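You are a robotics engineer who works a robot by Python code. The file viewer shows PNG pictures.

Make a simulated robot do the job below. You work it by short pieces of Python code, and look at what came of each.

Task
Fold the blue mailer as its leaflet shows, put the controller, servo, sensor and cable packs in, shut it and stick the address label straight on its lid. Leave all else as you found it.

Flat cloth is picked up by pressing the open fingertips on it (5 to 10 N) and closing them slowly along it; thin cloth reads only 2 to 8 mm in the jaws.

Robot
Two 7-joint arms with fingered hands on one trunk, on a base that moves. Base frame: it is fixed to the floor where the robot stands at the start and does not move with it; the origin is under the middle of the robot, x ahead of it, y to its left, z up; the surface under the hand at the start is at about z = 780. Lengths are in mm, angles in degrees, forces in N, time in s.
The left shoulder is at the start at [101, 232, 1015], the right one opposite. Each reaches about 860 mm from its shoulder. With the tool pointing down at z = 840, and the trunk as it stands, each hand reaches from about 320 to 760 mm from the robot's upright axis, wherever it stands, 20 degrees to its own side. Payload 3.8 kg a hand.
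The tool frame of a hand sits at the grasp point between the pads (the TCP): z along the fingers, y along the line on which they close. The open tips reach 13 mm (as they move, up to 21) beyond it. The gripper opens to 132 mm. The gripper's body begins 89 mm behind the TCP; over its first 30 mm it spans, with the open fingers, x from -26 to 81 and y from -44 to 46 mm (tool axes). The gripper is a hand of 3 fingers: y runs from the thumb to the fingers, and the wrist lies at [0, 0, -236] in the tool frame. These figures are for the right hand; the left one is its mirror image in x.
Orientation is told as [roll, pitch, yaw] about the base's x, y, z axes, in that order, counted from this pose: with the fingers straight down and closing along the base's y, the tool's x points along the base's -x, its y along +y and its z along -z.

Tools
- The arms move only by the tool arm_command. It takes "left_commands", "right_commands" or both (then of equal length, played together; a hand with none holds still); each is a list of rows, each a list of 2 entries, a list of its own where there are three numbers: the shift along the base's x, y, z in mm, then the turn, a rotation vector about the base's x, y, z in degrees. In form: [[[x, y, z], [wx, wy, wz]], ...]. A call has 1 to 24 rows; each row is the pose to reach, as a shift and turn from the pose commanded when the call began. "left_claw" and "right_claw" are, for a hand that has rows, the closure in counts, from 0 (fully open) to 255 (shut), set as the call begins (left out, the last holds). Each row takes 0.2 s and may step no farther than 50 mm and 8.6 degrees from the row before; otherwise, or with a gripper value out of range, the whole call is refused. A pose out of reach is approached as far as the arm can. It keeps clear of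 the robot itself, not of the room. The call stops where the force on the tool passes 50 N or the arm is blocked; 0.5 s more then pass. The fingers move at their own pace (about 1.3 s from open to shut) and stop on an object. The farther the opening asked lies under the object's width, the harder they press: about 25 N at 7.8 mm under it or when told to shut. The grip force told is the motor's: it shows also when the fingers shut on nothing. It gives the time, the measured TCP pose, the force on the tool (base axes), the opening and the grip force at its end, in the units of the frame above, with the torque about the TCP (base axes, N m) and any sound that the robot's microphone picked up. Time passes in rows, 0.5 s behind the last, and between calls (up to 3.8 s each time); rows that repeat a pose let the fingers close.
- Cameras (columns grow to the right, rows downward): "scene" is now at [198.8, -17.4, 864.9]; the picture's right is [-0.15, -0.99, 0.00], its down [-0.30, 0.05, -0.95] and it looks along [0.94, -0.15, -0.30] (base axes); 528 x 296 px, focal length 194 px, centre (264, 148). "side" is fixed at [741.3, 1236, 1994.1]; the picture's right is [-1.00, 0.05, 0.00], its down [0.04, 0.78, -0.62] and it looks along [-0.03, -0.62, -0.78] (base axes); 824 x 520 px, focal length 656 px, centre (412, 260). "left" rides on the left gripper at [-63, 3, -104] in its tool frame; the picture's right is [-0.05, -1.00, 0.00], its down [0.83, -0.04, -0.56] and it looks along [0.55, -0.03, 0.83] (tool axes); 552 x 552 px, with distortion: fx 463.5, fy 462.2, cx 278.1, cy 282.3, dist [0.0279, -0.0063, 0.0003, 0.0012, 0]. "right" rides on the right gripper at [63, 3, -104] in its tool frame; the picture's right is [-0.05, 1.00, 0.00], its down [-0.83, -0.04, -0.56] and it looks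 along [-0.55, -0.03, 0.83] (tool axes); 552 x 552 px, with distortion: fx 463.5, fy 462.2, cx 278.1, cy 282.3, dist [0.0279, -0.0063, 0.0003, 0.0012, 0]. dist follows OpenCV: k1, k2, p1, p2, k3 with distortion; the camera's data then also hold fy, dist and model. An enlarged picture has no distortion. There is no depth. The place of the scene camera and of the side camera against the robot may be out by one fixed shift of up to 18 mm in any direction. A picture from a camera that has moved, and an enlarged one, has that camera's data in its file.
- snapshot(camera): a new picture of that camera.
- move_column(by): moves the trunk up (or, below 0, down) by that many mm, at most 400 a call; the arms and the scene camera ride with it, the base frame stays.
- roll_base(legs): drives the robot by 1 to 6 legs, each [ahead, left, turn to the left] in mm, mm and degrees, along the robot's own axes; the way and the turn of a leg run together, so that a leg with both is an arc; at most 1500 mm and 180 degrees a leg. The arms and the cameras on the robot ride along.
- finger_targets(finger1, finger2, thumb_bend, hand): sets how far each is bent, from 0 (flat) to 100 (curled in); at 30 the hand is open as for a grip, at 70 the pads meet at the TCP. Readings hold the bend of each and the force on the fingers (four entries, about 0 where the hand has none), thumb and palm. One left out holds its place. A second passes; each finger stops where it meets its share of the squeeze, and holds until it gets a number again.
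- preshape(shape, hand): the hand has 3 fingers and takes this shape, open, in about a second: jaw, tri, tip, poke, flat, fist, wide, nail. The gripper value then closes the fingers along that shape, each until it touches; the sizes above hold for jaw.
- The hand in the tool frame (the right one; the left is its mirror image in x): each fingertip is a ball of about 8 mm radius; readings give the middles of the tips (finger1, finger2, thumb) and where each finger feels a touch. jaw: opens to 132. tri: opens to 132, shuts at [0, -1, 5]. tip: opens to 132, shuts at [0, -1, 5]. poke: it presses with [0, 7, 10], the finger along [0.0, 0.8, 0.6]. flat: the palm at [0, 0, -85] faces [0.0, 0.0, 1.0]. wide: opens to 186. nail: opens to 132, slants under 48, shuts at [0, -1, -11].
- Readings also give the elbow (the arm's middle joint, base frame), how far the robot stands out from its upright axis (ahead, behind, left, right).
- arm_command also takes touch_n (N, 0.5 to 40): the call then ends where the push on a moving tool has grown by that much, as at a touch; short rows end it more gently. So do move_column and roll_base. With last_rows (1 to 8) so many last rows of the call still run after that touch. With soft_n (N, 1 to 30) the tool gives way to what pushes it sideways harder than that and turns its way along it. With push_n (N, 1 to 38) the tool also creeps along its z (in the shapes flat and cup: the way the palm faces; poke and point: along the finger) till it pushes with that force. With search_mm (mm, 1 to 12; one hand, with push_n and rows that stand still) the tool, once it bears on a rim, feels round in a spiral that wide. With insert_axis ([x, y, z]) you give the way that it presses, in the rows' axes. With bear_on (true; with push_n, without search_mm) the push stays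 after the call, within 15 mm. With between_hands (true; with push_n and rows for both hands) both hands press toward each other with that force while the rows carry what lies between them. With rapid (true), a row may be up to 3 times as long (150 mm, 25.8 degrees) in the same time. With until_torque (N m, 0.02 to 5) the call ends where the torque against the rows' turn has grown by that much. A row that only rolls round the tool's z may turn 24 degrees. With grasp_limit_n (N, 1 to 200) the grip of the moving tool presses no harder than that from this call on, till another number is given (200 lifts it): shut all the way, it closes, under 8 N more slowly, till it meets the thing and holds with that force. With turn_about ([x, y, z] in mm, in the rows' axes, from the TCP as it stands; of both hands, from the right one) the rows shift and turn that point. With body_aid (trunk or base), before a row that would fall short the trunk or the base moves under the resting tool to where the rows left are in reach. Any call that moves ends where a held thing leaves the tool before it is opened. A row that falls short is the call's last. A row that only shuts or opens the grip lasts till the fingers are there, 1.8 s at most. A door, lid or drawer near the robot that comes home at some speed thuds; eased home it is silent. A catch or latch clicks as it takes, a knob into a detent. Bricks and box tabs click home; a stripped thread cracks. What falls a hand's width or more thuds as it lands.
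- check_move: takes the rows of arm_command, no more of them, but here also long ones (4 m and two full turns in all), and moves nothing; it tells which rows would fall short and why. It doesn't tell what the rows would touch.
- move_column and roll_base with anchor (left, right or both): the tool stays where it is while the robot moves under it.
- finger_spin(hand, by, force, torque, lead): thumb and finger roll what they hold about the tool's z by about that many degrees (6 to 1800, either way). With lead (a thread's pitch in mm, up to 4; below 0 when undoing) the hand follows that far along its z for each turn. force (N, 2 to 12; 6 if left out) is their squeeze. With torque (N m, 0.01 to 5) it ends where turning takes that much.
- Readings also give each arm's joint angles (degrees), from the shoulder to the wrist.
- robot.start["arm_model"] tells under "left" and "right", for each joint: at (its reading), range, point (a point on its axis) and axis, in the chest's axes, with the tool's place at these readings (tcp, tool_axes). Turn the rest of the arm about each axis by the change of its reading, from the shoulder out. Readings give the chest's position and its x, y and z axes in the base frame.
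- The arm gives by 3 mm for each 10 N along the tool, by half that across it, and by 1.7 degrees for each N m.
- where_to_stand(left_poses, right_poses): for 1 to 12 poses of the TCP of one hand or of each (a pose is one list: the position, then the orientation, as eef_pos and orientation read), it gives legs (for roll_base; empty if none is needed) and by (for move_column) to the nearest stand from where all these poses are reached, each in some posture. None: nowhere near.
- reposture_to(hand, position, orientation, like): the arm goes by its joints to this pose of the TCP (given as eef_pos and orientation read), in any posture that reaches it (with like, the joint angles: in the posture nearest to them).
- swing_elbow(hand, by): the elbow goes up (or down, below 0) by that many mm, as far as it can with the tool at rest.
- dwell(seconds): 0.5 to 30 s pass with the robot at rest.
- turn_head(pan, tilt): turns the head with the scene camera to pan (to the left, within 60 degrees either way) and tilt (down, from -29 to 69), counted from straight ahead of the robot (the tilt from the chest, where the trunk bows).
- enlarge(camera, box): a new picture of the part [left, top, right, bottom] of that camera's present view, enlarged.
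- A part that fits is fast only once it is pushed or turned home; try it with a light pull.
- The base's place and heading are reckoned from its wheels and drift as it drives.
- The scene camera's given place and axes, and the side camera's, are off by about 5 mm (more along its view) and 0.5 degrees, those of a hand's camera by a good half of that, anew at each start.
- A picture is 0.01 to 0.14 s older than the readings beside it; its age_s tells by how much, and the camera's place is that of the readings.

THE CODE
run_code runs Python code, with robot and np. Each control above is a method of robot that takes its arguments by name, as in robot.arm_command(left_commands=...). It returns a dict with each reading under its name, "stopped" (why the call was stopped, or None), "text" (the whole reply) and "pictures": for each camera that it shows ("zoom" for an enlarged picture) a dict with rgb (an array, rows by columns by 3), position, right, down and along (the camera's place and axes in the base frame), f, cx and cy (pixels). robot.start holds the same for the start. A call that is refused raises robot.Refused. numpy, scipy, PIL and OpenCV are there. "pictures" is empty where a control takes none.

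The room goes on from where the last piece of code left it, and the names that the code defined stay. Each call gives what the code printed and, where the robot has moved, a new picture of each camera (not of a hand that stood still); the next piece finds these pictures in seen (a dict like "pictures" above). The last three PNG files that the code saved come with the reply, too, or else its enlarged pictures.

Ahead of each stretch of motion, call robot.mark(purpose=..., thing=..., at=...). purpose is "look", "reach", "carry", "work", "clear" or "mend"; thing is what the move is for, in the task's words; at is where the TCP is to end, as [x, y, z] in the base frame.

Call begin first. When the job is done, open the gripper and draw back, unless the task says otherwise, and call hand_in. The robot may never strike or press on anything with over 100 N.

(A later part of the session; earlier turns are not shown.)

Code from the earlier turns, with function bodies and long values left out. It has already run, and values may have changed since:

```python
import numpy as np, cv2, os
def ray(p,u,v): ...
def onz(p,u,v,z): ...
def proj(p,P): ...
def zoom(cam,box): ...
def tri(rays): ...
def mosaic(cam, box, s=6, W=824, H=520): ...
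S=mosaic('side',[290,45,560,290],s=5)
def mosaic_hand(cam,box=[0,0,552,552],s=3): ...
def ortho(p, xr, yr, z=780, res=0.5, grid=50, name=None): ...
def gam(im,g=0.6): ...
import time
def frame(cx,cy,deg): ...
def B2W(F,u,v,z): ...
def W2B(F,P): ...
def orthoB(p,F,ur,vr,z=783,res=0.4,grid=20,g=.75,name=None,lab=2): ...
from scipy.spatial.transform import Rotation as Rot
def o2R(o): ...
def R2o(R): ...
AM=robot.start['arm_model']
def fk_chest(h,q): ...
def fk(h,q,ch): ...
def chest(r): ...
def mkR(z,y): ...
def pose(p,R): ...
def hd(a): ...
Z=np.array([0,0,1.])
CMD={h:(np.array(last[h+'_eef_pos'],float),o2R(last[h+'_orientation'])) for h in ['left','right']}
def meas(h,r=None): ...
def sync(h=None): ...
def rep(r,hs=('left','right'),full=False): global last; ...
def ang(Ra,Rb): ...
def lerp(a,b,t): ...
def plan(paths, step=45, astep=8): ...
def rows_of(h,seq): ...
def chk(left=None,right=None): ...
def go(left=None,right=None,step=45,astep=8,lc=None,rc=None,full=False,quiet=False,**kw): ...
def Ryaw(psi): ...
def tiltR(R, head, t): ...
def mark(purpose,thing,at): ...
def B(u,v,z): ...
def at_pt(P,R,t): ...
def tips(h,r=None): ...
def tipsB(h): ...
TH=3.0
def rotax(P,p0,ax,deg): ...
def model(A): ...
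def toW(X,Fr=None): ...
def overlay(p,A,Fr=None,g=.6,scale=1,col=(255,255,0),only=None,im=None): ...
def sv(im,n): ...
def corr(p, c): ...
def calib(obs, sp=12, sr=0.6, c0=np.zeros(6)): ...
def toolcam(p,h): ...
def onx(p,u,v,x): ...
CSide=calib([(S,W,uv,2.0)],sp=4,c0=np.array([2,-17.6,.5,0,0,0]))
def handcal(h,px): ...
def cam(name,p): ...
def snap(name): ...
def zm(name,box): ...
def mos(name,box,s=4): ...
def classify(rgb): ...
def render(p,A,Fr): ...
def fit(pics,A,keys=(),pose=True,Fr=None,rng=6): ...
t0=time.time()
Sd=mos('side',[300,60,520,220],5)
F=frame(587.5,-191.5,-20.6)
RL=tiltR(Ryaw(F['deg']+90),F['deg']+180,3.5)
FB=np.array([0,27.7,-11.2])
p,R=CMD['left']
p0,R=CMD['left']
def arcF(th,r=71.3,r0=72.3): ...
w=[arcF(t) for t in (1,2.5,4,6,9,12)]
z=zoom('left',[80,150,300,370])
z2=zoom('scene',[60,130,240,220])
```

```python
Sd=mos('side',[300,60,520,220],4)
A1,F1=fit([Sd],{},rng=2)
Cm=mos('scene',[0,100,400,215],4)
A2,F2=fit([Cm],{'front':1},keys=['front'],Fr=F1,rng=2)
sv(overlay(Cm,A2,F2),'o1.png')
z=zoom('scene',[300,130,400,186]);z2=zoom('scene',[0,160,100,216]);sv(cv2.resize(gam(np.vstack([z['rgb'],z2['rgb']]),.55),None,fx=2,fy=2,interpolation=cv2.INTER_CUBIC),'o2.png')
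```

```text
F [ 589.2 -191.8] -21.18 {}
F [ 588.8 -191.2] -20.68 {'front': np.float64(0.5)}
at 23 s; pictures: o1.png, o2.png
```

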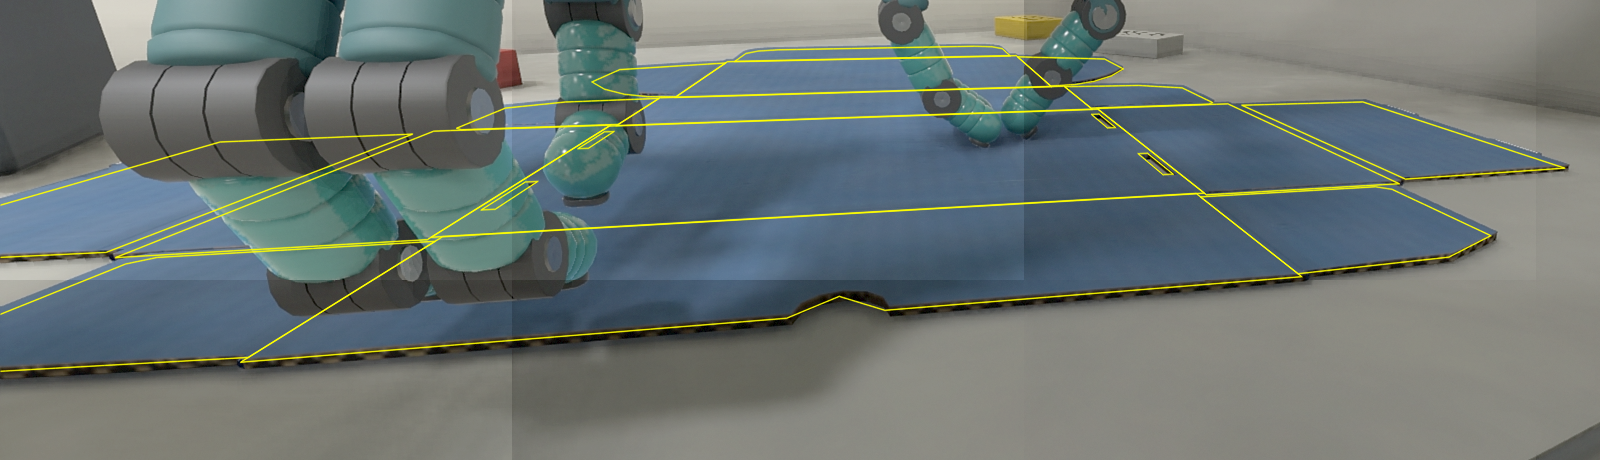

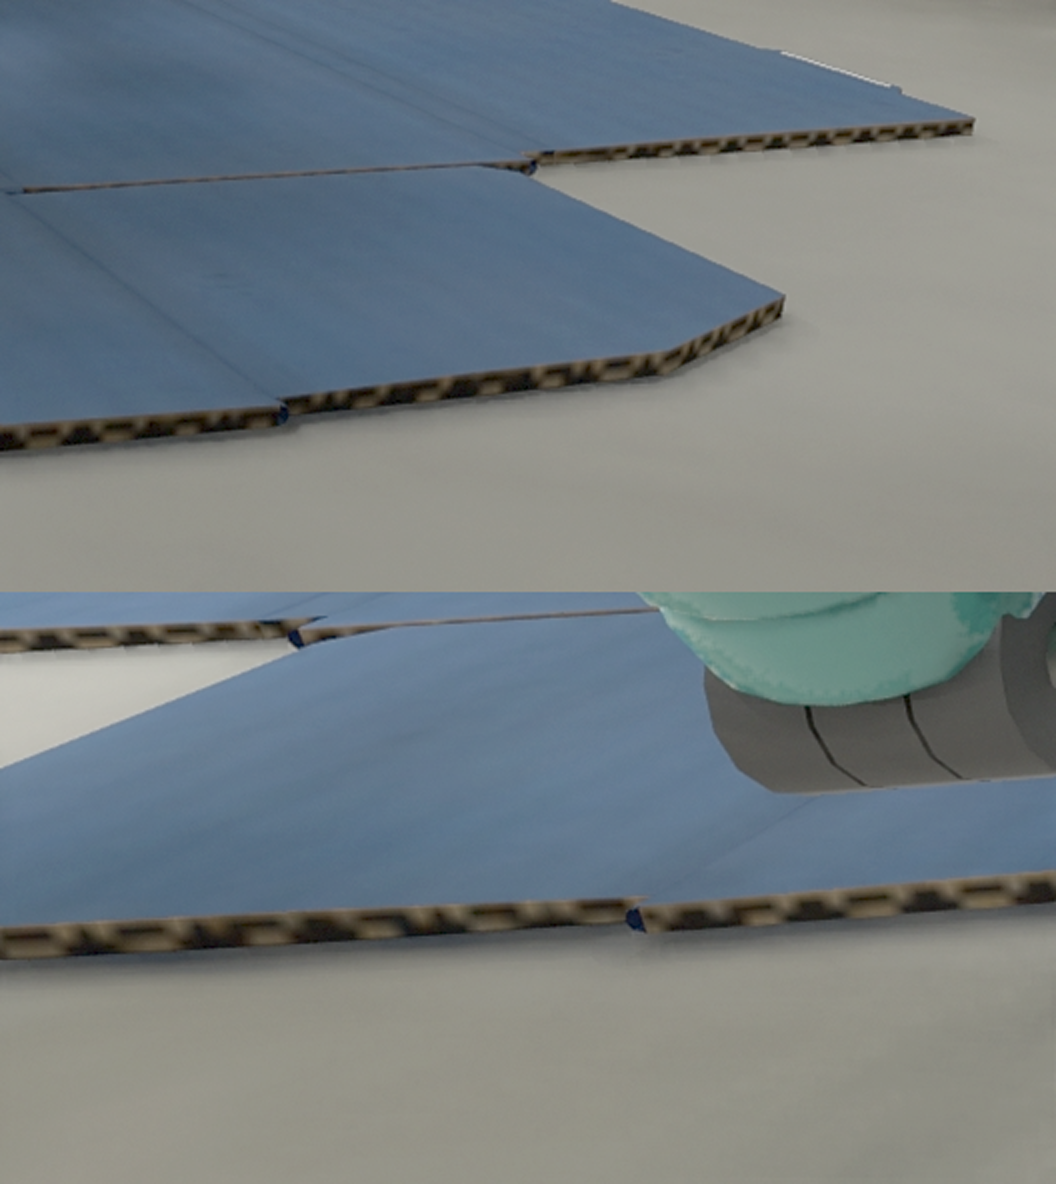

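```python
F=frame(588.8,-191.3,-21.1)
sync()
mark('mend','blue mailer',CMD['right'][0]+25*Z)
go(left=[(CMD['left'][0]+30*Z,None)],right=[(CMD['right'][0]+25*Z,None)],quiet=True)
r=robot.move_column(by=150,anchor='both'); last=r; rep(r,full=True); sync()
print(r['chest position'],r['chest axes'],r['stands out'],r['trunk travel left (down, up)'],r['head pan, tilt'])
for h in ['left','right']:
    p,R,pts,axs=fk(h,r[h+'_joint angles'],chest(r)); print(h,p.round(),pts[[1,3,5]].round())
```

```text
left joints allow a turn about the tool's z of: [270.0, -80.0] | right joints allow a turn about the tool's z of: [190.0, -140.0]
L p [501.2, -83.9, 823.3] o [-3.4, -0.1, 69.4] F [-0.1, -0.6, -0.5] M [-0.01, -0.04, 0.0] open 37.2 ff [0.0, 0.0, 0.1, 0.0, 0.0, 0.0] d [ 2.5 -1.8 -0.2]
R p [577.4, -251.0, 811.4] o [0.1, -0.1, -19.9] F [-0.5, 0.1, 0.4] M [0.01, 0.03, 0.03] open 8.9 ff [0.0, 0.0, 0.1, 0.0, 0.0, 0.0] d [-2.1 -1.3 -8.5]
L p [499.6, -83.6, 821.5] o [-3.2, 0.0, 69.4] F [0.2, -0.9, 0.7] M [-0.01, 0.02, -0.02] open 37.2 ff [0.0, 0.0, 0.0, 0.0, 0.0, 0.0] d [ 0.9 -1.5 -2. ]
   tips [[-11.9, 27.3, -10.5], [12.2, 26.8, -10.7], [-0.1, -28.1, -11.5]] bend [63.0, 63.0, 45.0] q [112.3, 43.6, -108.6, 114.1, -94.7, 57.2, 97.4] elbow [572.0, 156.6, 1218.2]
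R p [577.4, -252.2, 809.6] o [0.1, -0.1, -19.9] F [-0.4, 0.4, -0.1] M [0.0, -0.01, 0.01] open 9.7 ff [0.0, 0.0, 0.0, 0.1, 0.1, 0.0] d [ -2.1  -2.5 -10.3]
   tips [[12.4, 12.4, 4.3], [-12.2, 12.6, 5.5], [-0.3, -14.0, 4.5]] bend [67.0, 67.0, 67.0] q [94.2, 33.9, -82.9, 74.1, 86.9, -76.2, -34.0] elbow [324.8, -397.8, 1118.9]
[118.0, 16.1, 1151.8] [[0.8759, -0.3983, -0.2722], [0.4139, 0.9103, 0.0], [0.2478, -0.1126, 0.9623]] [590.0, 280.0, 386.0, 362.0] [-447.0, 34.0] [-8.8, 17.4]
left [501. -83. 822.] [[ 256.  211. 1167.]
 [ 571.  158. 1221.]
 [ 488.  -79. 1058.]]
right [ 579. -252.  810.] [[  61. -218. 1161.]
 [ 326. -397. 1118.]
 [ 578. -252. 1046.]]
at 26 s; pictures: scene, right, left, side
```

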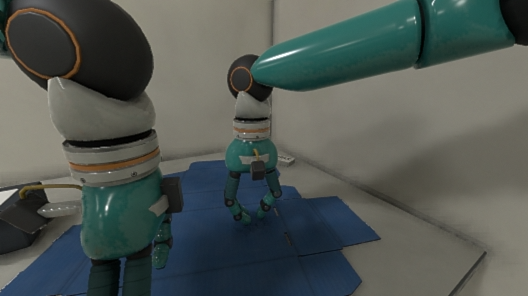

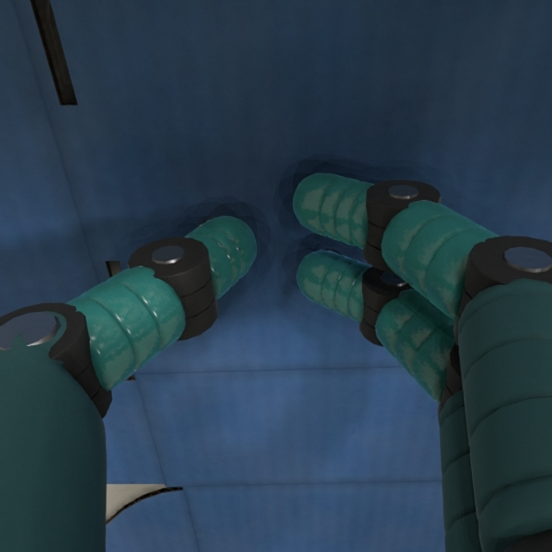

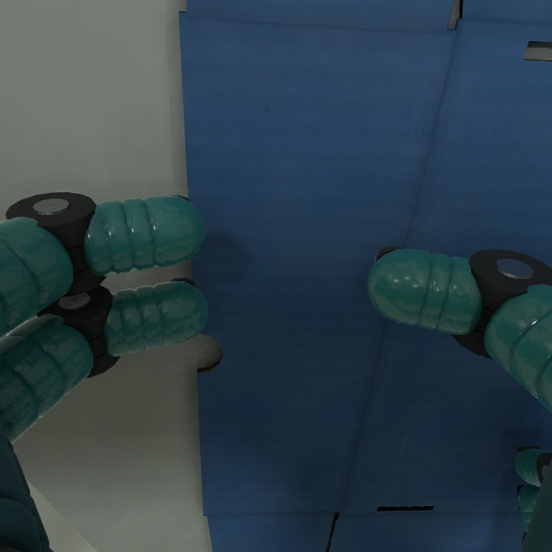

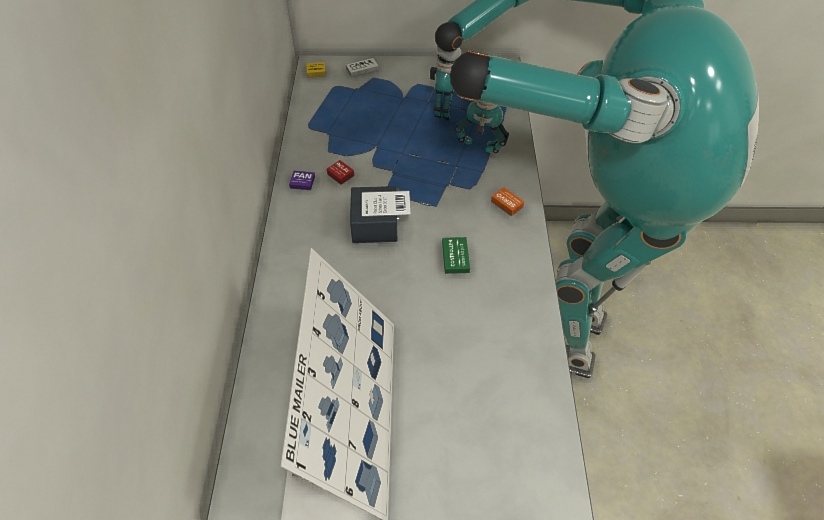

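```python
def simarm(h,wps,q0=None,ch=None,n=12,verbose=True):
    q=np.array(q0 if q0 is not None else last[h+'_joint angles'],float); ch=ch or chest(last); rg=np.array(AM[h]['range'])
    p,R,_,_=fk(h,q,ch); cur=(p,R); out=[]
    for w in wps:
        w=(np.array(w[0],float),cur[1] if w[1] is None else w[1])
        for t in np.linspace(0,1,n+1)[1:]:
            tp,tR=lerp(cur,w,t)
            for it in range(6):
                p,R,pts,axs=fk(h,q,ch)
                e=np.r_[(tp-p)/300,Rot.from_matrix(tR@R.T).as_rotvec()]
                J=np.vstack([np.cross(axs,p-pts).T/300,axs.T]); Wt=np.ones(7)
                for k in range(3):
                    Jw=J*Wt; dq=Wt*(Jw.T@np.linalg.solve(Jw@Jw.T+1e-4*np.eye(6),e)); qn=q+np.degrees(dq)
                    bad=(qn<rg[:,0])|(qn>rg[:,1])
                    if not bad.any(): break
                    Wt[bad]=0
                q=np.clip(qn,rg[:,0],rg[:,1])
        cur=w; p,R,pts,_=fk(h,q,ch)
        if verbose: print(h,'err',round(np.linalg.norm(p-w[0]),1),round(ang(R,w[1]),1),'q',q.round(),'elbow',pts[3].round(),'wrist',pts[5].round())
    return q
F2=frame(475,-225,-21.1)
RR=tiltR(Ryaw(F['deg']+90),F['deg']+180,24); FR=np.array([0,32,-11.])
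RL=Ryaw(F['deg']+90)
pl=(B(60,60,815),RL); pr=at_pt(B2W(F2,-166,-85,830),RR,FR)
simarm('left',[pl]); simarm('right',[pr,at_pt(B2W(F2,-166,-85,771),RR,FR),at_pt(B2W(F2,-53,-85,841),RR,FR)])
chk(left=[pl]);chk(right=[pr,at_pt(B2W(F2,-166,-85,771),RR,FR)])
```

```text
left err 0.0 0.0 q [ 104.   31. -101.   62.  -74.   67.   52.] elbow [ 560.  100. 1161.] wrist [ 666. -157. 1051.]
right err 39.1 5.4 q [  97.   58. -102.  143.   49.  -78.  -68.] elbow [ 240. -487. 1167.] wrist [ 291. -216. 1050.]
right err 60.7 6.7 q [  97.   55. -102.  143.   50.  -80.  -66.] elbow [ 253. -478. 1162.] wrist [ 289. -204. 1048.]
right err 0.0 0.0 q [ 125.   54. -131.  133.   46.  -49.  -61.] elbow [ 260. -443. 1286.] wrist [ 337. -263. 1060.]
chk: every row is in reach
chk: right hand would fall short: row 1, 2 (row 1: joint 4 at its end (1 is at the shoulder); short by 37.0 mm and 13.0 degrees; another posture of the arm reaches the last pose; with body_aid the robot looks for a place from which the rows are in reach)
at 26 s; pictures: scene, side
```

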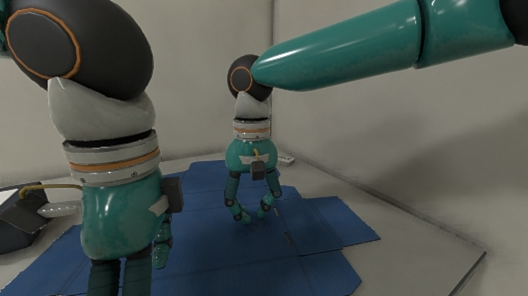

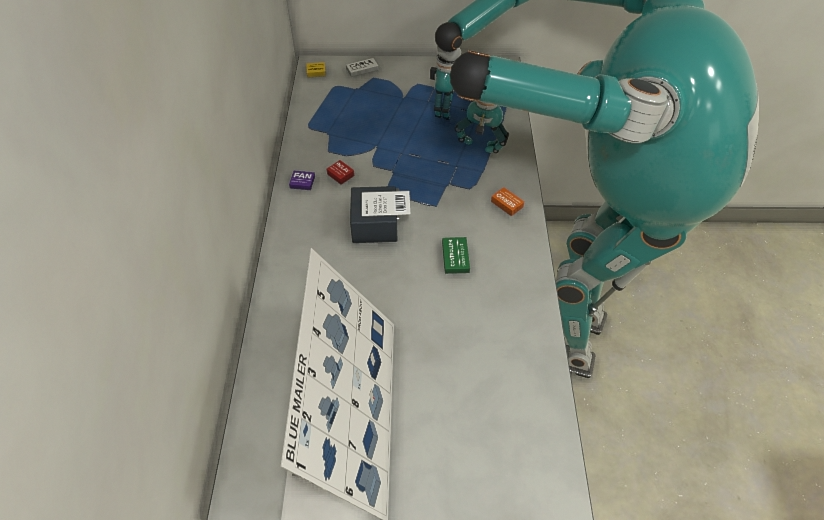

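```python
F2=frame(462,-232,-21.1)
RL=tiltR(Ryaw(F['deg']+90),F['deg']+180,24); FB=np.array([0,32,-11.])
RR=Ryaw(F['deg'])
wl=[at_pt(B2W(F2,-165,-52,825),RL,FB),at_pt(B2W(F2,-165,-52,771),RL,FB),at_pt(B2W(F2,-141,-52,771),RL,FB),at_pt(B2W(F2,-53,50,841),RL,FB)]
wr=[(B(50,-80,800),RR),(B2W(F2,50,-80,797),RR)]
simarm('left',wl);simarm('right',wr)
chk(left=wl,right=[wr[1]]*4); chk(right=wr)
print(CMD['right'][0],wr)
```

```text
left err 0.0 0.0 q [ 121.   -0. -101.  104. -107.   75.  138.] elbow [ 440.  -53. 1202.] wrist [ 231. -199. 1044.]
left err 0.0 0.0 q [ 116.   -5. -107.   99. -112.   72.  140.] elbow [ 431.  -61. 1164.] wrist [ 231. -199.  990.]
left err 0.0 0.0 q [ 116.   -3. -107.   97. -112.   70.  136.] elbow [ 441.  -55. 1166.] wrist [ 254. -207.  990.]
left err 0.0 0.0 q [ 121.   23. -109.  114. -112.   65.  128.] elbow [ 521.   41. 1242.] wrist [ 372. -144. 1060.]
right err 0.0 0.0 q [ 94.  31. -82.  61.  88. -76. -43.] elbow [ 334. -383. 1109.] wrist [ 607. -284. 1036.]
right err 0.0 0.0 q [ 88.  54. -84.  98.  83. -72. -29.] elbow [ 244. -482. 1127.] wrist [ 480. -325. 1033.]
chk: every row is in reach
chk: every row is in reach
[ 577.4 -252.2  809.6] [(array([ 606.64793209, -283.93612319,  800.        ]), array([[-0.93295353,  0.35999681,  0.        ],
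       [ 0.35999681,  0.93295353,  0.        ],
       [ 0.        ,  0.        , -1.        ]])), (array([ 479.84793209, -324.63612319,  797.        ]), array([[-0.93295353,  0.35999681,  0.        ],
       [ 0.35999681,  0.93295353,  0.        ],
       [ 0.        ,  0.        , -1.        ]]))]
at 26 s; pictures: scene, side
```

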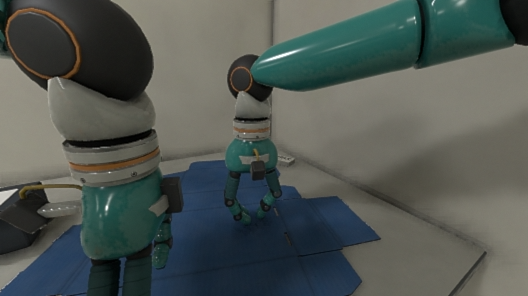

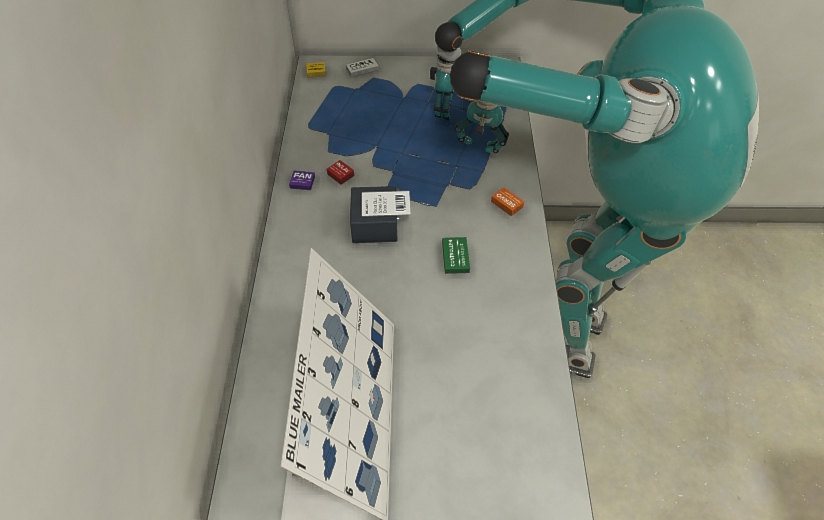

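```python
mark('reach','blue mailer',B(50,-60,797))
r=robot.turn_head(pan=-8,tilt=32)
r=robot.swing_elbow(hand='right',by=-120); rep(r,['right'],True); sync()
go(right=[(B(32,-60,812),RR),(B(50,-60,808),RR)],rc=0,step=8,quiet=True)
r=go(right=[(B(50,-60,790),RR)],step=4,touch_n=3,quiet=True,full=True); print(tipsB('right'))
z=zm('right',[0,180,200,380]);z2=zm('right',[400,130,552,330]);
z=zoom('scene',[180,100,340,190]);sv(cv2.resize(gam(z['rgb'],.55),None,fx=2,fy=2,interpolation=cv2.INTER_CUBIC),'o1.png')
```

```text
R p [577.9, -250.6, 810.8] o [0.2, -0.1, -19.9] F [-0.1, 0.7, -0.2] M [0.0, -0.04, 0.0] open 9.7 ff [0.0, 0.0, 0.0, 0.0, 0.0, 0.1] d [0.5 1.6 1.2]
   tips [[12.4, 12.4, 4.3], [-12.2, 12.6, 5.5], [-0.3, -14.0, 4.5]] bend [67.0, 67.0, 67.0] q [72.5, 21.9, -41.8, 73.4, 52.5, -102.1, -43.6] elbow [304.6, -361.9, 1002.5]
right joints allow a turn about the tool's z of: [260.0, -130.0]
R p [613.0, -264.1, 809.0] o [0.1, 0.1, -21.4] F [-0.9, 1.5, 0.1] M [-0.02, 0.01, 0.0] open 131.1 ff [0.0, 0.0, 0.1, 0.0, 0.1, 0.0] d [-0.8  1.2  1. ]
STOPPED: stopped in row 5 (right hand): the force on the tool changed by as much as was asked; the commanded pose now lies on the row's line, as far along as the tool got
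right joints allow a turn about the tool's z of: [260.0, -120.0] | stopped in row 5 (right hand): the force on the tool changed by as much as was asked; the commanded pose now lies on the row's line, as far along as the tool got
R p [613.7, -265.3, 795.8] o [0.1, 0.1, -21.4] F [0.4, -0.1, 1.1] M [-0.03, -0.02, -0.01] open 130.2 ff [0.2, 0.3, 0.0, 0.0, 1.0, 0.0] d [0. 0. 0.]
   tips [[12.1, 73.7, 5.8], [-12.9, 73.9, 5.3], [-0.2, -75.2, 4.3]] bend [30.0, 30.0, 30.0] q [77.2, 18.0, -42.4, 57.5, 51.7, -96.1, -49.9] elbow [325.3, -340.2, 1019.2]
[[  38.1   13.7  790.1]
 [  63.1   13.8  790.6]
 [  49.7 -135.3  791.4]]
at 32 s; pictures: scene, right, side, o1.png
```

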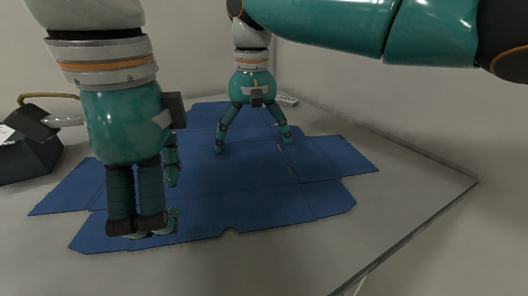

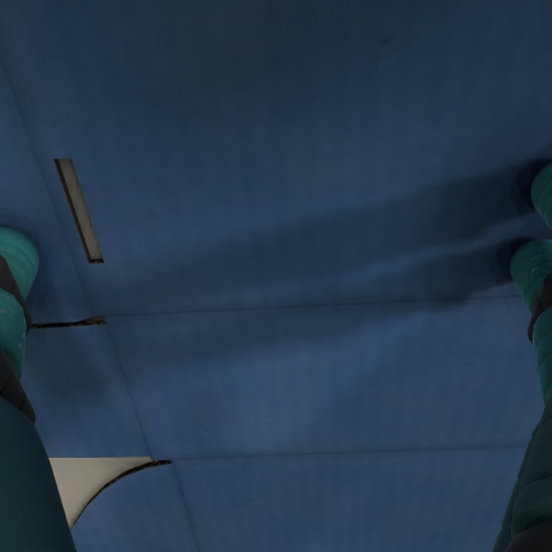

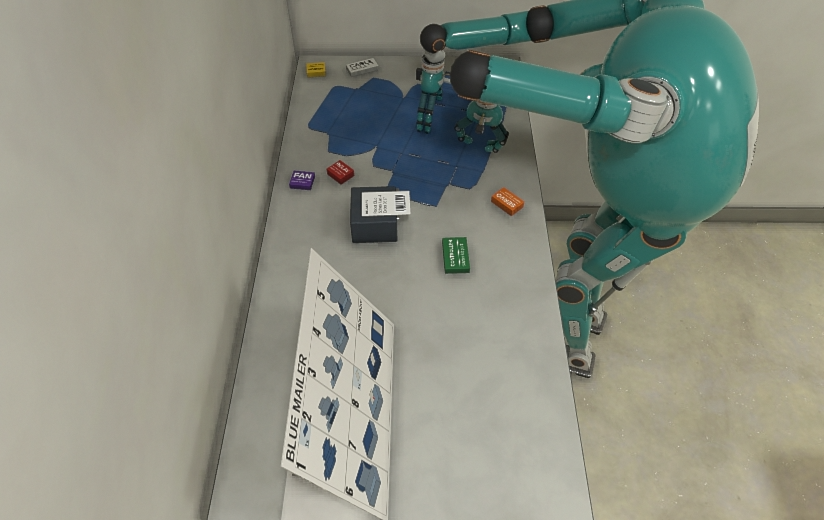

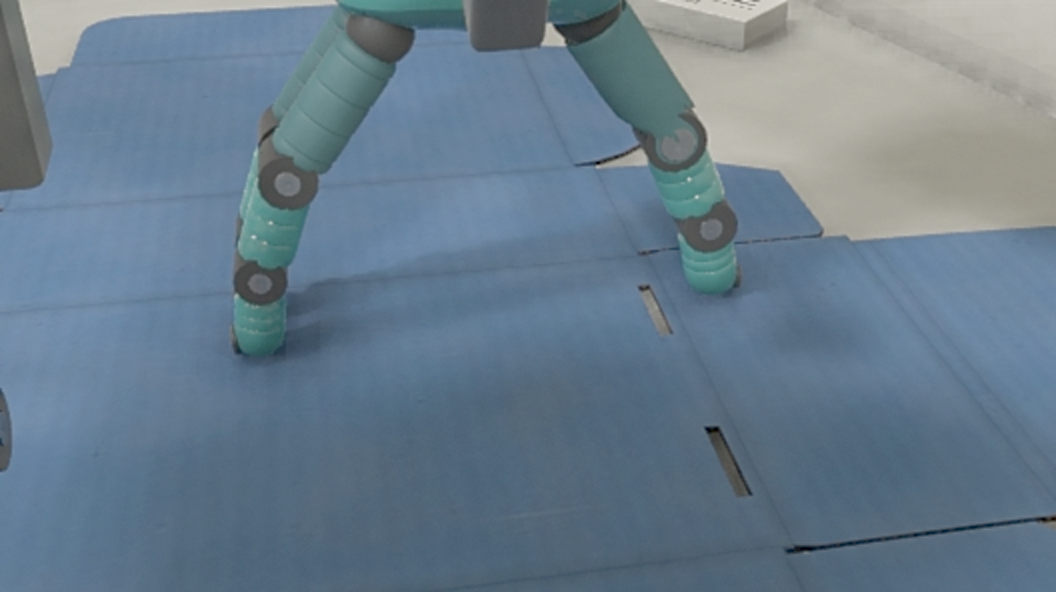

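```python
p,R=CMD['right']; d=F2['c']-F['c']
pl0=CMD['left']; pl1=at_pt(B2W(F2,-168,-52,815),RL,FB)
mark('carry','blue mailer',p+d)
ts=[0,.05,.15,.3,.45,.6,.75,.88,.96,1]
r=go(right=[(p-2.2*Z+d*t,R) for t in ts],left=[lerp(pl0,pl1,t) for t in ts],step=20,lc=163,full=True)
Sd=mos('side',[330,50,580,220],4)
A1,F1=fit([Sd],{},Fr=F2,rng=4)
sv(overlay(Sd,{},F1),'o1.png')
sv(np.hstack([overlay(snap('left'),{},F1,scale=1.6),overlay(snap('right'),{},F1,scale=1.6)]),'o2.png')
```

```text
left joints allow a turn about the tool's z of: [310.0, -60.0] | right joints allow a turn about the tool's z of: [220.0, -140.0]
L p [314.1, -230.0, 822.0] o [-23.9, 0.1, 69.0] F [0.8, 0.1, 0.8] M [-0.03, -0.01, -0.05] open 48.8 ff [0.0, 0.1, 0.0, 0.1, 0.1, 0.0] d [-3.9  2.2  4. ]
   tips [[-11.6, 31.8, -10.6], [12.1, 32.0, -10.4], [-0.3, -32.4, -12.4]] bend [59.0, 59.0, 42.0] q [119.5, -1.2, -100.9, 104.0, -108.8, 75.6, 139.2] elbow [436.6, -56.0, 1190.0]
R p [487.8, -305.0, 795.3] o [0.1, -0.3, -21.2] F [1.8, -0.3, 5.8] M [0.11, -0.07, -0.05] open 131.1 ff [1.9, 1.4, 0.0, 0.1, 1.9, 0.0] d [0.9 1.  1.7]
   tips [[12.1, 73.7, 5.8], [-12.9, 73.9, 5.3], [-0.2, -75.2, 4.3]] bend [30.0, 30.0, 31.0] q [61.4, 38.3, -43.3, 96.6, 58.4, -101.4, -37.0] elbow [222.6, -438.5, 988.5]
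F [ 550.8 -204.5] -23.1 {}
at 36 s; pictures: scene, right, left, side, o1.png, o2.png
```

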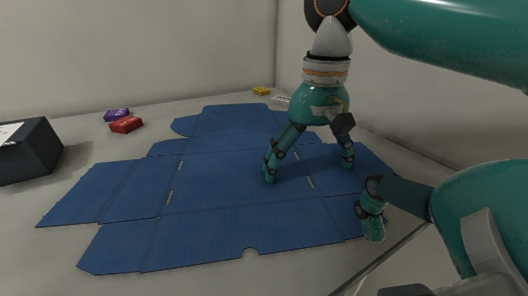

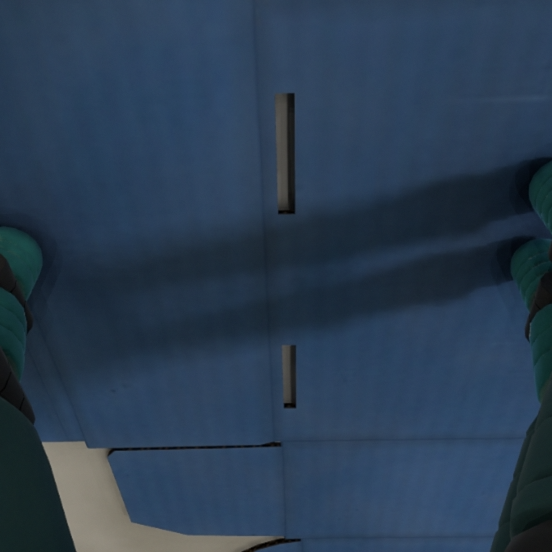

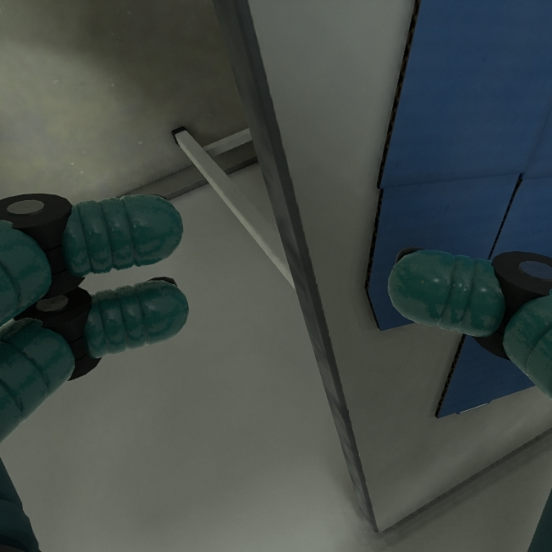

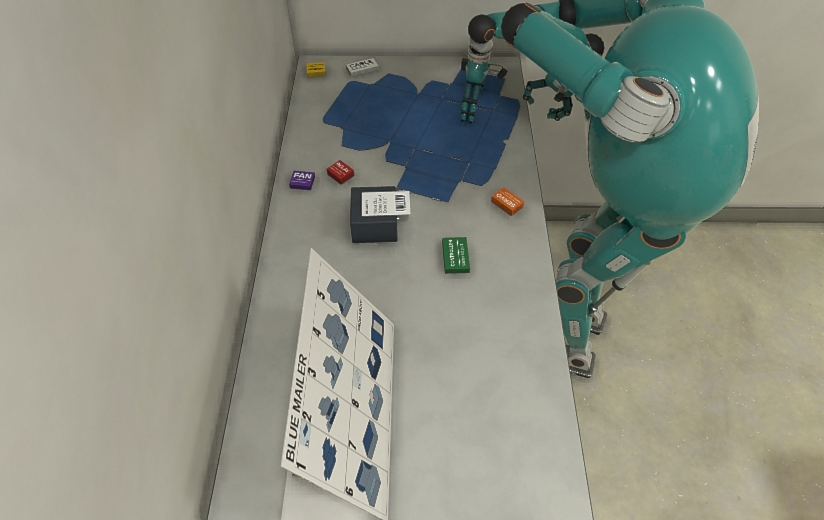

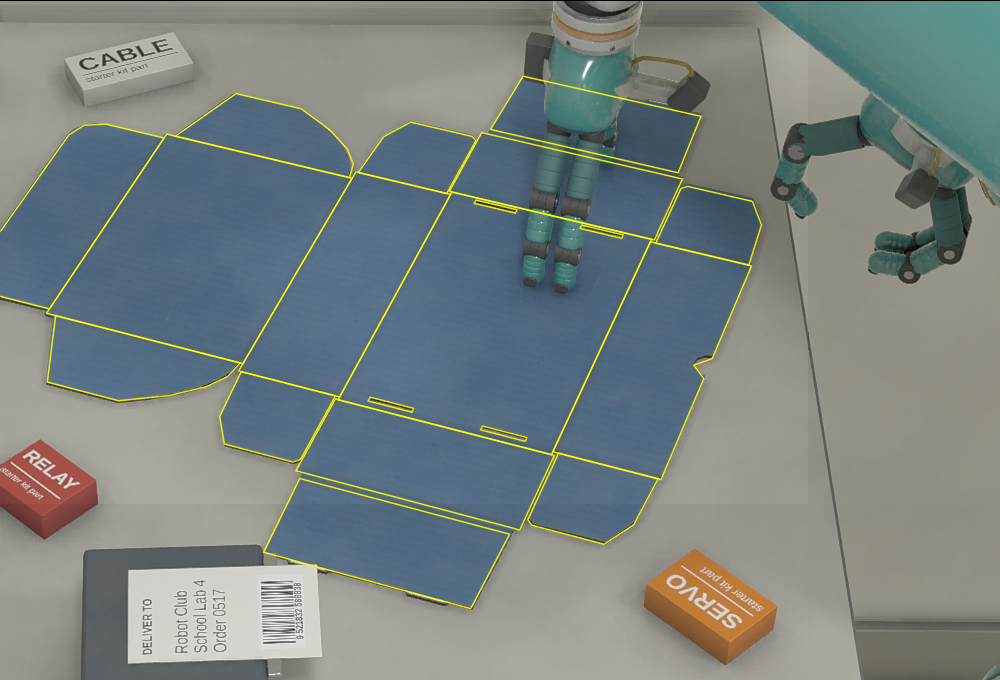

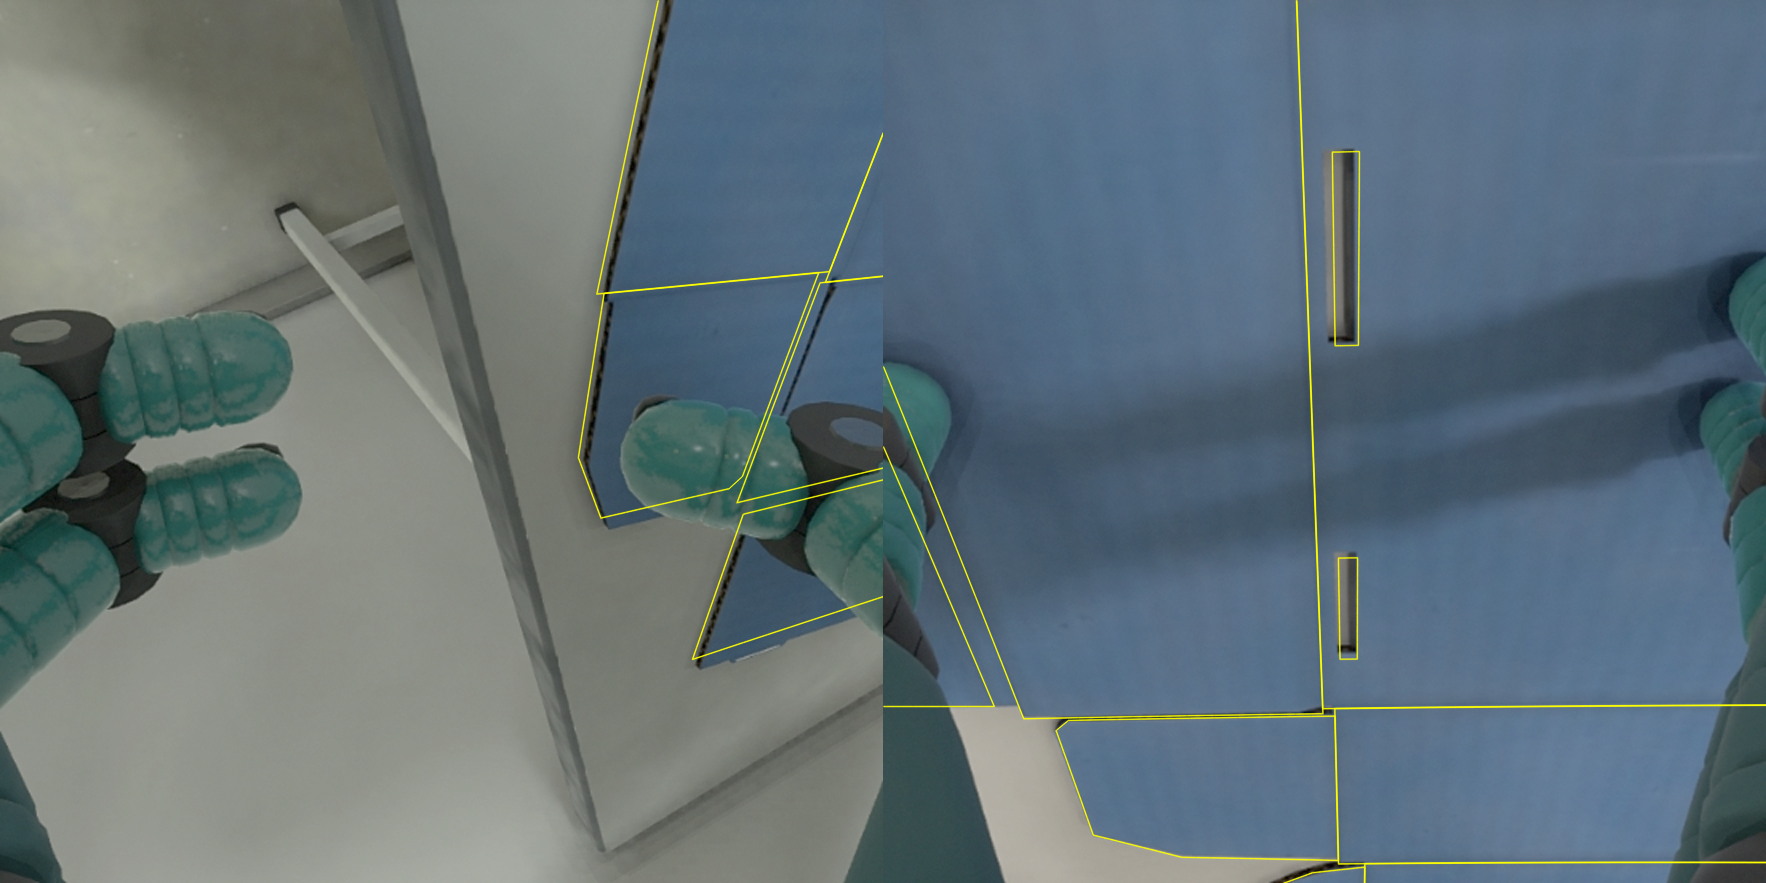

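```python
F=F1; sync()
RR=Ryaw(F['deg']); p,R=CMD['right']
mark('mend','blue mailer',B(50,-55,796))
go(right=[(p+10*Z+10*F['u'],R),(B(45,-60,805),RR),(B(50,-55,800),RR)],step=30,quiet=True); sync('right')
r=go(right=[(B(50,-55,795),RR)],step=3,push_n=10,quiet=True)
p,R=CMD['right']; d=F2['c']-F['c']
mark('carry','blue mailer',p+d)
r=go(right=[(p+d*0.3,R)],step=6,push_n=10,full=True)
Sd=mos('side',[330,50,580,220],4)
A1,F1=fit([Sd],{},Fr=F,rng=8); print(F1['c']-F['c'],d*.3)
sv(overlay(Sd,{},F1),'o1.png')
```

```text
right joints allow a turn about the tool's z of: [160.0, -130.0]
R p [575.9, -277.0, 798.1] o [-0.1, 0.4, -23.0] F [-0.6, 0.0, -0.6] M [0.03, -0.03, 0.0] open 130.9 ff [0.0, 0.0, 0.1, 0.1, 0.0, 0.0] d [ 0.7 -2.3 -1.9]
right joints allow a turn about the tool's z of: [160.0, -130.0]
R p [576.1, -276.3, 792.6] o [0.4, -0.7, -23.0] F [-2.9, -2.6, 14.4] M [0.26, -0.09, 0.02] open 130.8 ff [4.5, 5.1, 0.0, 0.0, 5.1, 0.1] d [0. 0. 0.]
right joints allow a turn about the tool's z of: [230.0, -140.0]
L p [314.8, -230.5, 820.2] o [-23.9, 0.1, 69.0] F [0.0, -0.8, -0.2] M [0.0, 0.01, -0.02] open 48.8 ff [0.0, 0.1, 0.0, 0.0, 0.0, 0.0] d [ 0.7 -0.5 -1.8]
   tips [[-11.6, 31.8, -10.6], [12.1, 32.0, -10.4], [-0.3, -32.4, -12.4]] bend [59.0, 59.0, 42.0] q [119.4, -1.2, -101.0, 104.0, -108.8, 75.5, 139.1] elbow [440.0, -53.0, 1193.5]
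R p [551.8, -282.6, 793.2] o [0.1, -0.9, -23.0] F [3.3, 1.9, 9.4] M [-0.05, -0.03, -0.01] open 132.2 ff [2.2, 2.4, 0.0, 0.0, 5.1, 0.0] d [0. 0. 0.]
   tips [[12.0, 74.8, 5.1], [-12.7, 75.9, 5.4], [0.4, -74.7, 3.8]] bend [29.0, 28.0, 30.0] q [69.1, 29.4, -45.5, 80.7, 56.1, -98.8, -39.1] elbow [273.8, -399.2, 998.7]
F [ 539.8 -206.5] -22.93 {}
[-11.  -2.   0.] [-26.625  -8.25    0.   ]
at 40 s; pictures: scene, right, side, o1.png
```

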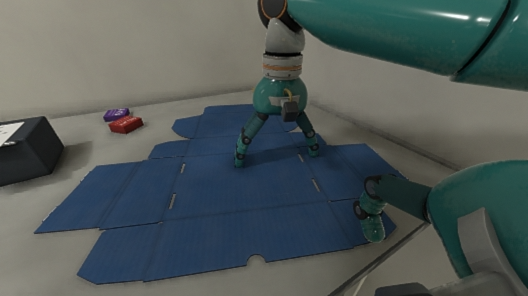

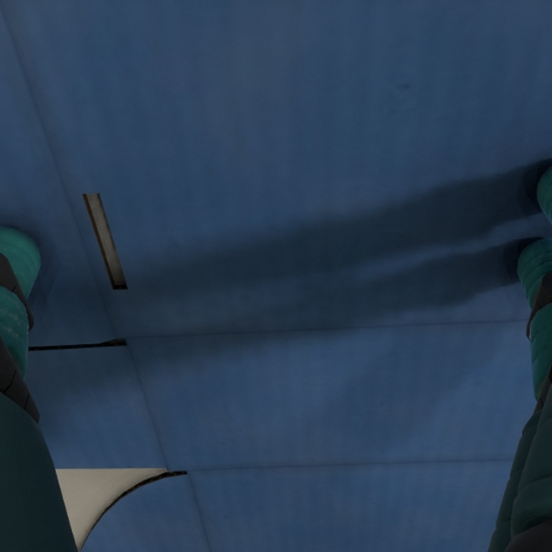

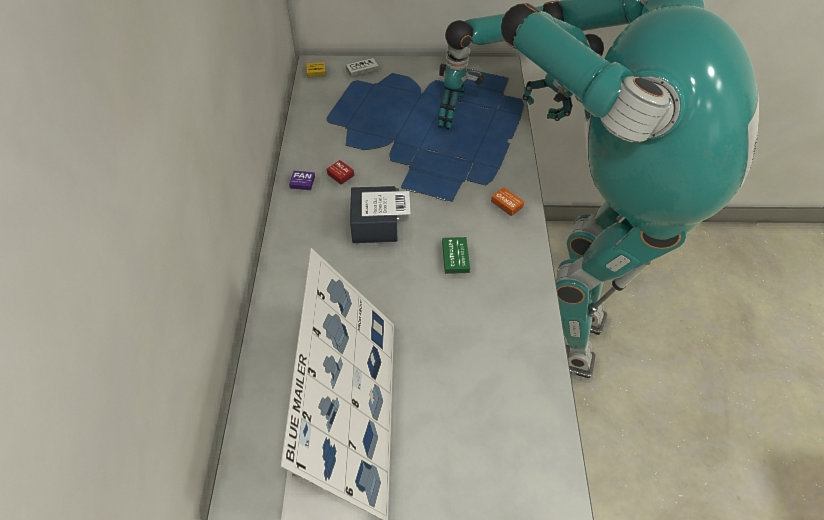

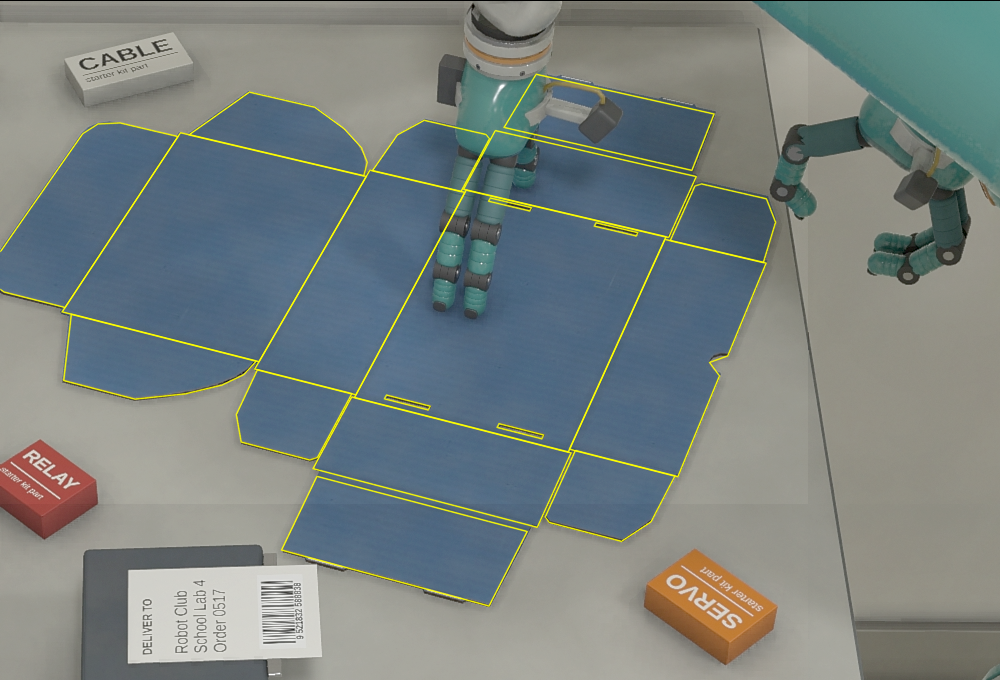

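```python
F=F1
t=tips('right'); c=snap('scene'); uv=proj(c,t); print(uv)
ims=[]
for k in (0,2):
    u_,v_=uv[k]; z=zoom('scene',[u_-44,v_-25,u_+44,v_+25]); ims.append(cv2.resize(gam(z['rgb'],.55)[60:240,174:354],None,fx=4,fy=4,interpolation=cv2.INTER_CUBIC))
sv(np.hstack(ims),'o1.png')
c=snap('side'); u_,v_=proj(c,t[0])[0]; z=zoom('side',[u_-68,v_-43,u_+69,v_+43]); sv(cv2.resize(gam(z['rgb'],.55)[180:340,300:520],None,fx=4,fy=4,interpolation=cv2.INTER_CUBIC),'o2.png')
print(tipsB('right'))
```

```text
[[239.31895891 164.1115185 ]
 [238.32095026 156.67052142]
 [313.81664335 153.81272889]]
[[  28.9    9.4  788. ]
 [  53.6   10.5  788.1]
 [  40.3 -140.1  789.3]]
at 40 s; pictures: o1.png, o2.png
```

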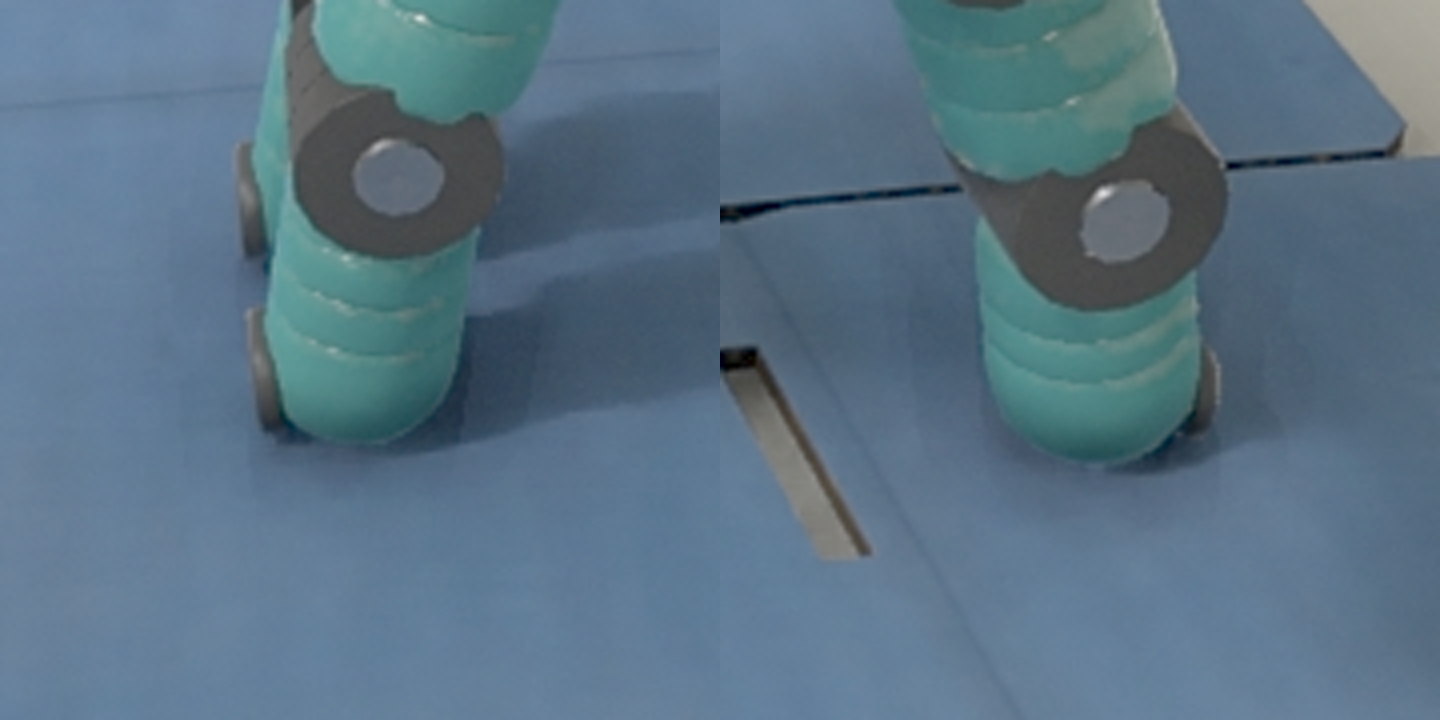

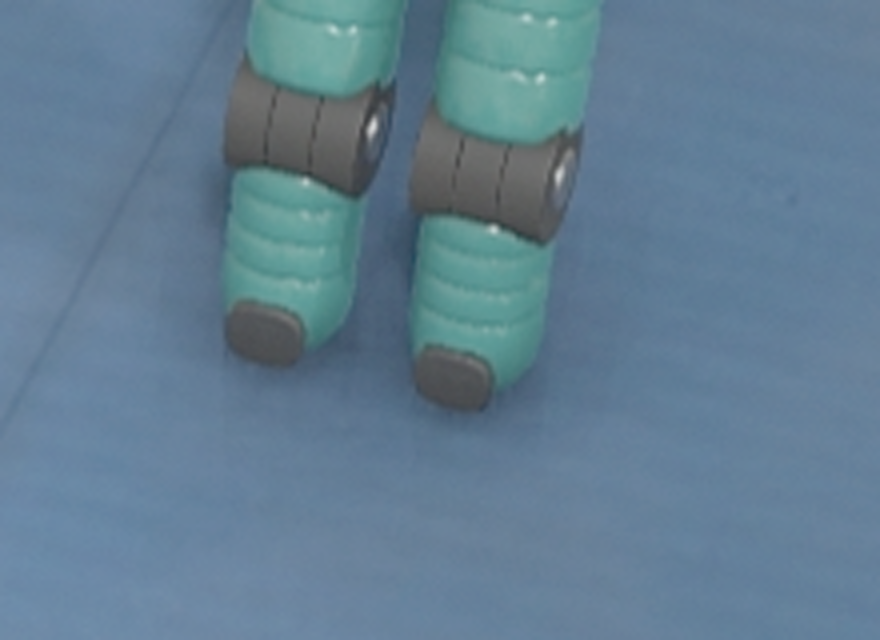

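```python
p,R=CMD['right']
mark('mend','blue mailer',B(115,-42,795))
go(right=[(p+12*Z+8*F['u'],R),(B(110,-42,806),RR),(B(115,-42,801),RR)],step=30,quiet=True); sync('right')
r=go(right=[(B(115,-42,795),RR)],step=3,push_n=16,quiet=True)
p,R=CMD['right']; d=np.array([-95,-22,0.])
mark('carry','blue mailer',p+d)
r=go(right=[(p+d,R)],step=7,push_n=16,full=True)
Sd=mos('side',[330,50,580,220],4)
A1,F1=fit([Sd],{},Fr=frame(F['c'][0]-40,F['c'][1]-10,F['deg']),rng=8); print(F1['c']-F['c'])
sv(overlay(Sd,{},F1),'o1.png')
F=F1; print(tipsB('right'), B(-151,-117,0))
```

```text
right joints allow a turn about the tool's z of: [160.0, -120.0]
R p [625.9, -288.8, 794.4] o [0.1, 0.8, -23.5] F [-1.2, 0.3, 2.9] M [0.0, -0.02, 0.01] open 130.7 ff [0.7, 0.9, 0.0, 0.0, 1.0, 0.1] d [-3.4  1.2 -6.6]
right joints allow a turn about the tool's z of: [160.0, -120.0]
R p [629.5, -291.0, 793.4] o [0.1, -0.1, -22.7] F [-5.2, 0.8, 14.7] M [0.27, -0.1, 0.05] open 131.7 ff [2.6, 6.4, 0.0, 0.0, 5.0, 0.0] d [0. 0. 0.]
right joints allow a turn about the tool's z of: [230.0, -130.0]
L p [314.5, -229.7, 819.7] o [-23.9, 0.1, 69.0] F [-0.6, -0.4, 0.0] M [-0.02, 0.02, 0.0] open 48.8 ff [0.0, 0.1, 0.0, 0.0, 0.0, 0.0] d [ 0.4  0.3 -2.3]
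   tips [[-11.6, 31.8, -10.6], [12.1, 32.0, -10.4], [-0.3, -32.4, -12.4]] bend [59.0, 59.0, 42.0] q [119.4, -1.2, -101.0, 104.0, -108.8, 75.5, 139.1] elbow [441.8, -55.1, 1193.1]
R p [539.9, -312.0, 794.3] o [0.3, -0.8, -22.8] F [6.1, 0.3, 16.0] M [0.1, -0.05, -0.02] open 131.7 ff [5.4, 3.5, 0.1, 0.1, 7.2, 0.1] d [0. 0. 0.]
   tips [[11.9, 75.1, 6.7], [-11.9, 73.7, 5.3], [-0.2, -74.7, 4.8]] bend [29.0, 30.0, 30.0] q [67.0, 33.2, -43.6, 82.5, 57.0, -98.7, -42.0] elbow [258.5, -415.9, 995.0]
F [ 456.2 -227.5] -22.93 {}
[-83.5 -21.    0. ]
[[  98.    29.9  787.8]
 [ 121.8   28.5  789.6]
 [ 110.4 -119.9  789.1]] [ 271.59501359 -276.41355635    0.        ]
at 46 s; pictures: scene, right, side, o1.png
```

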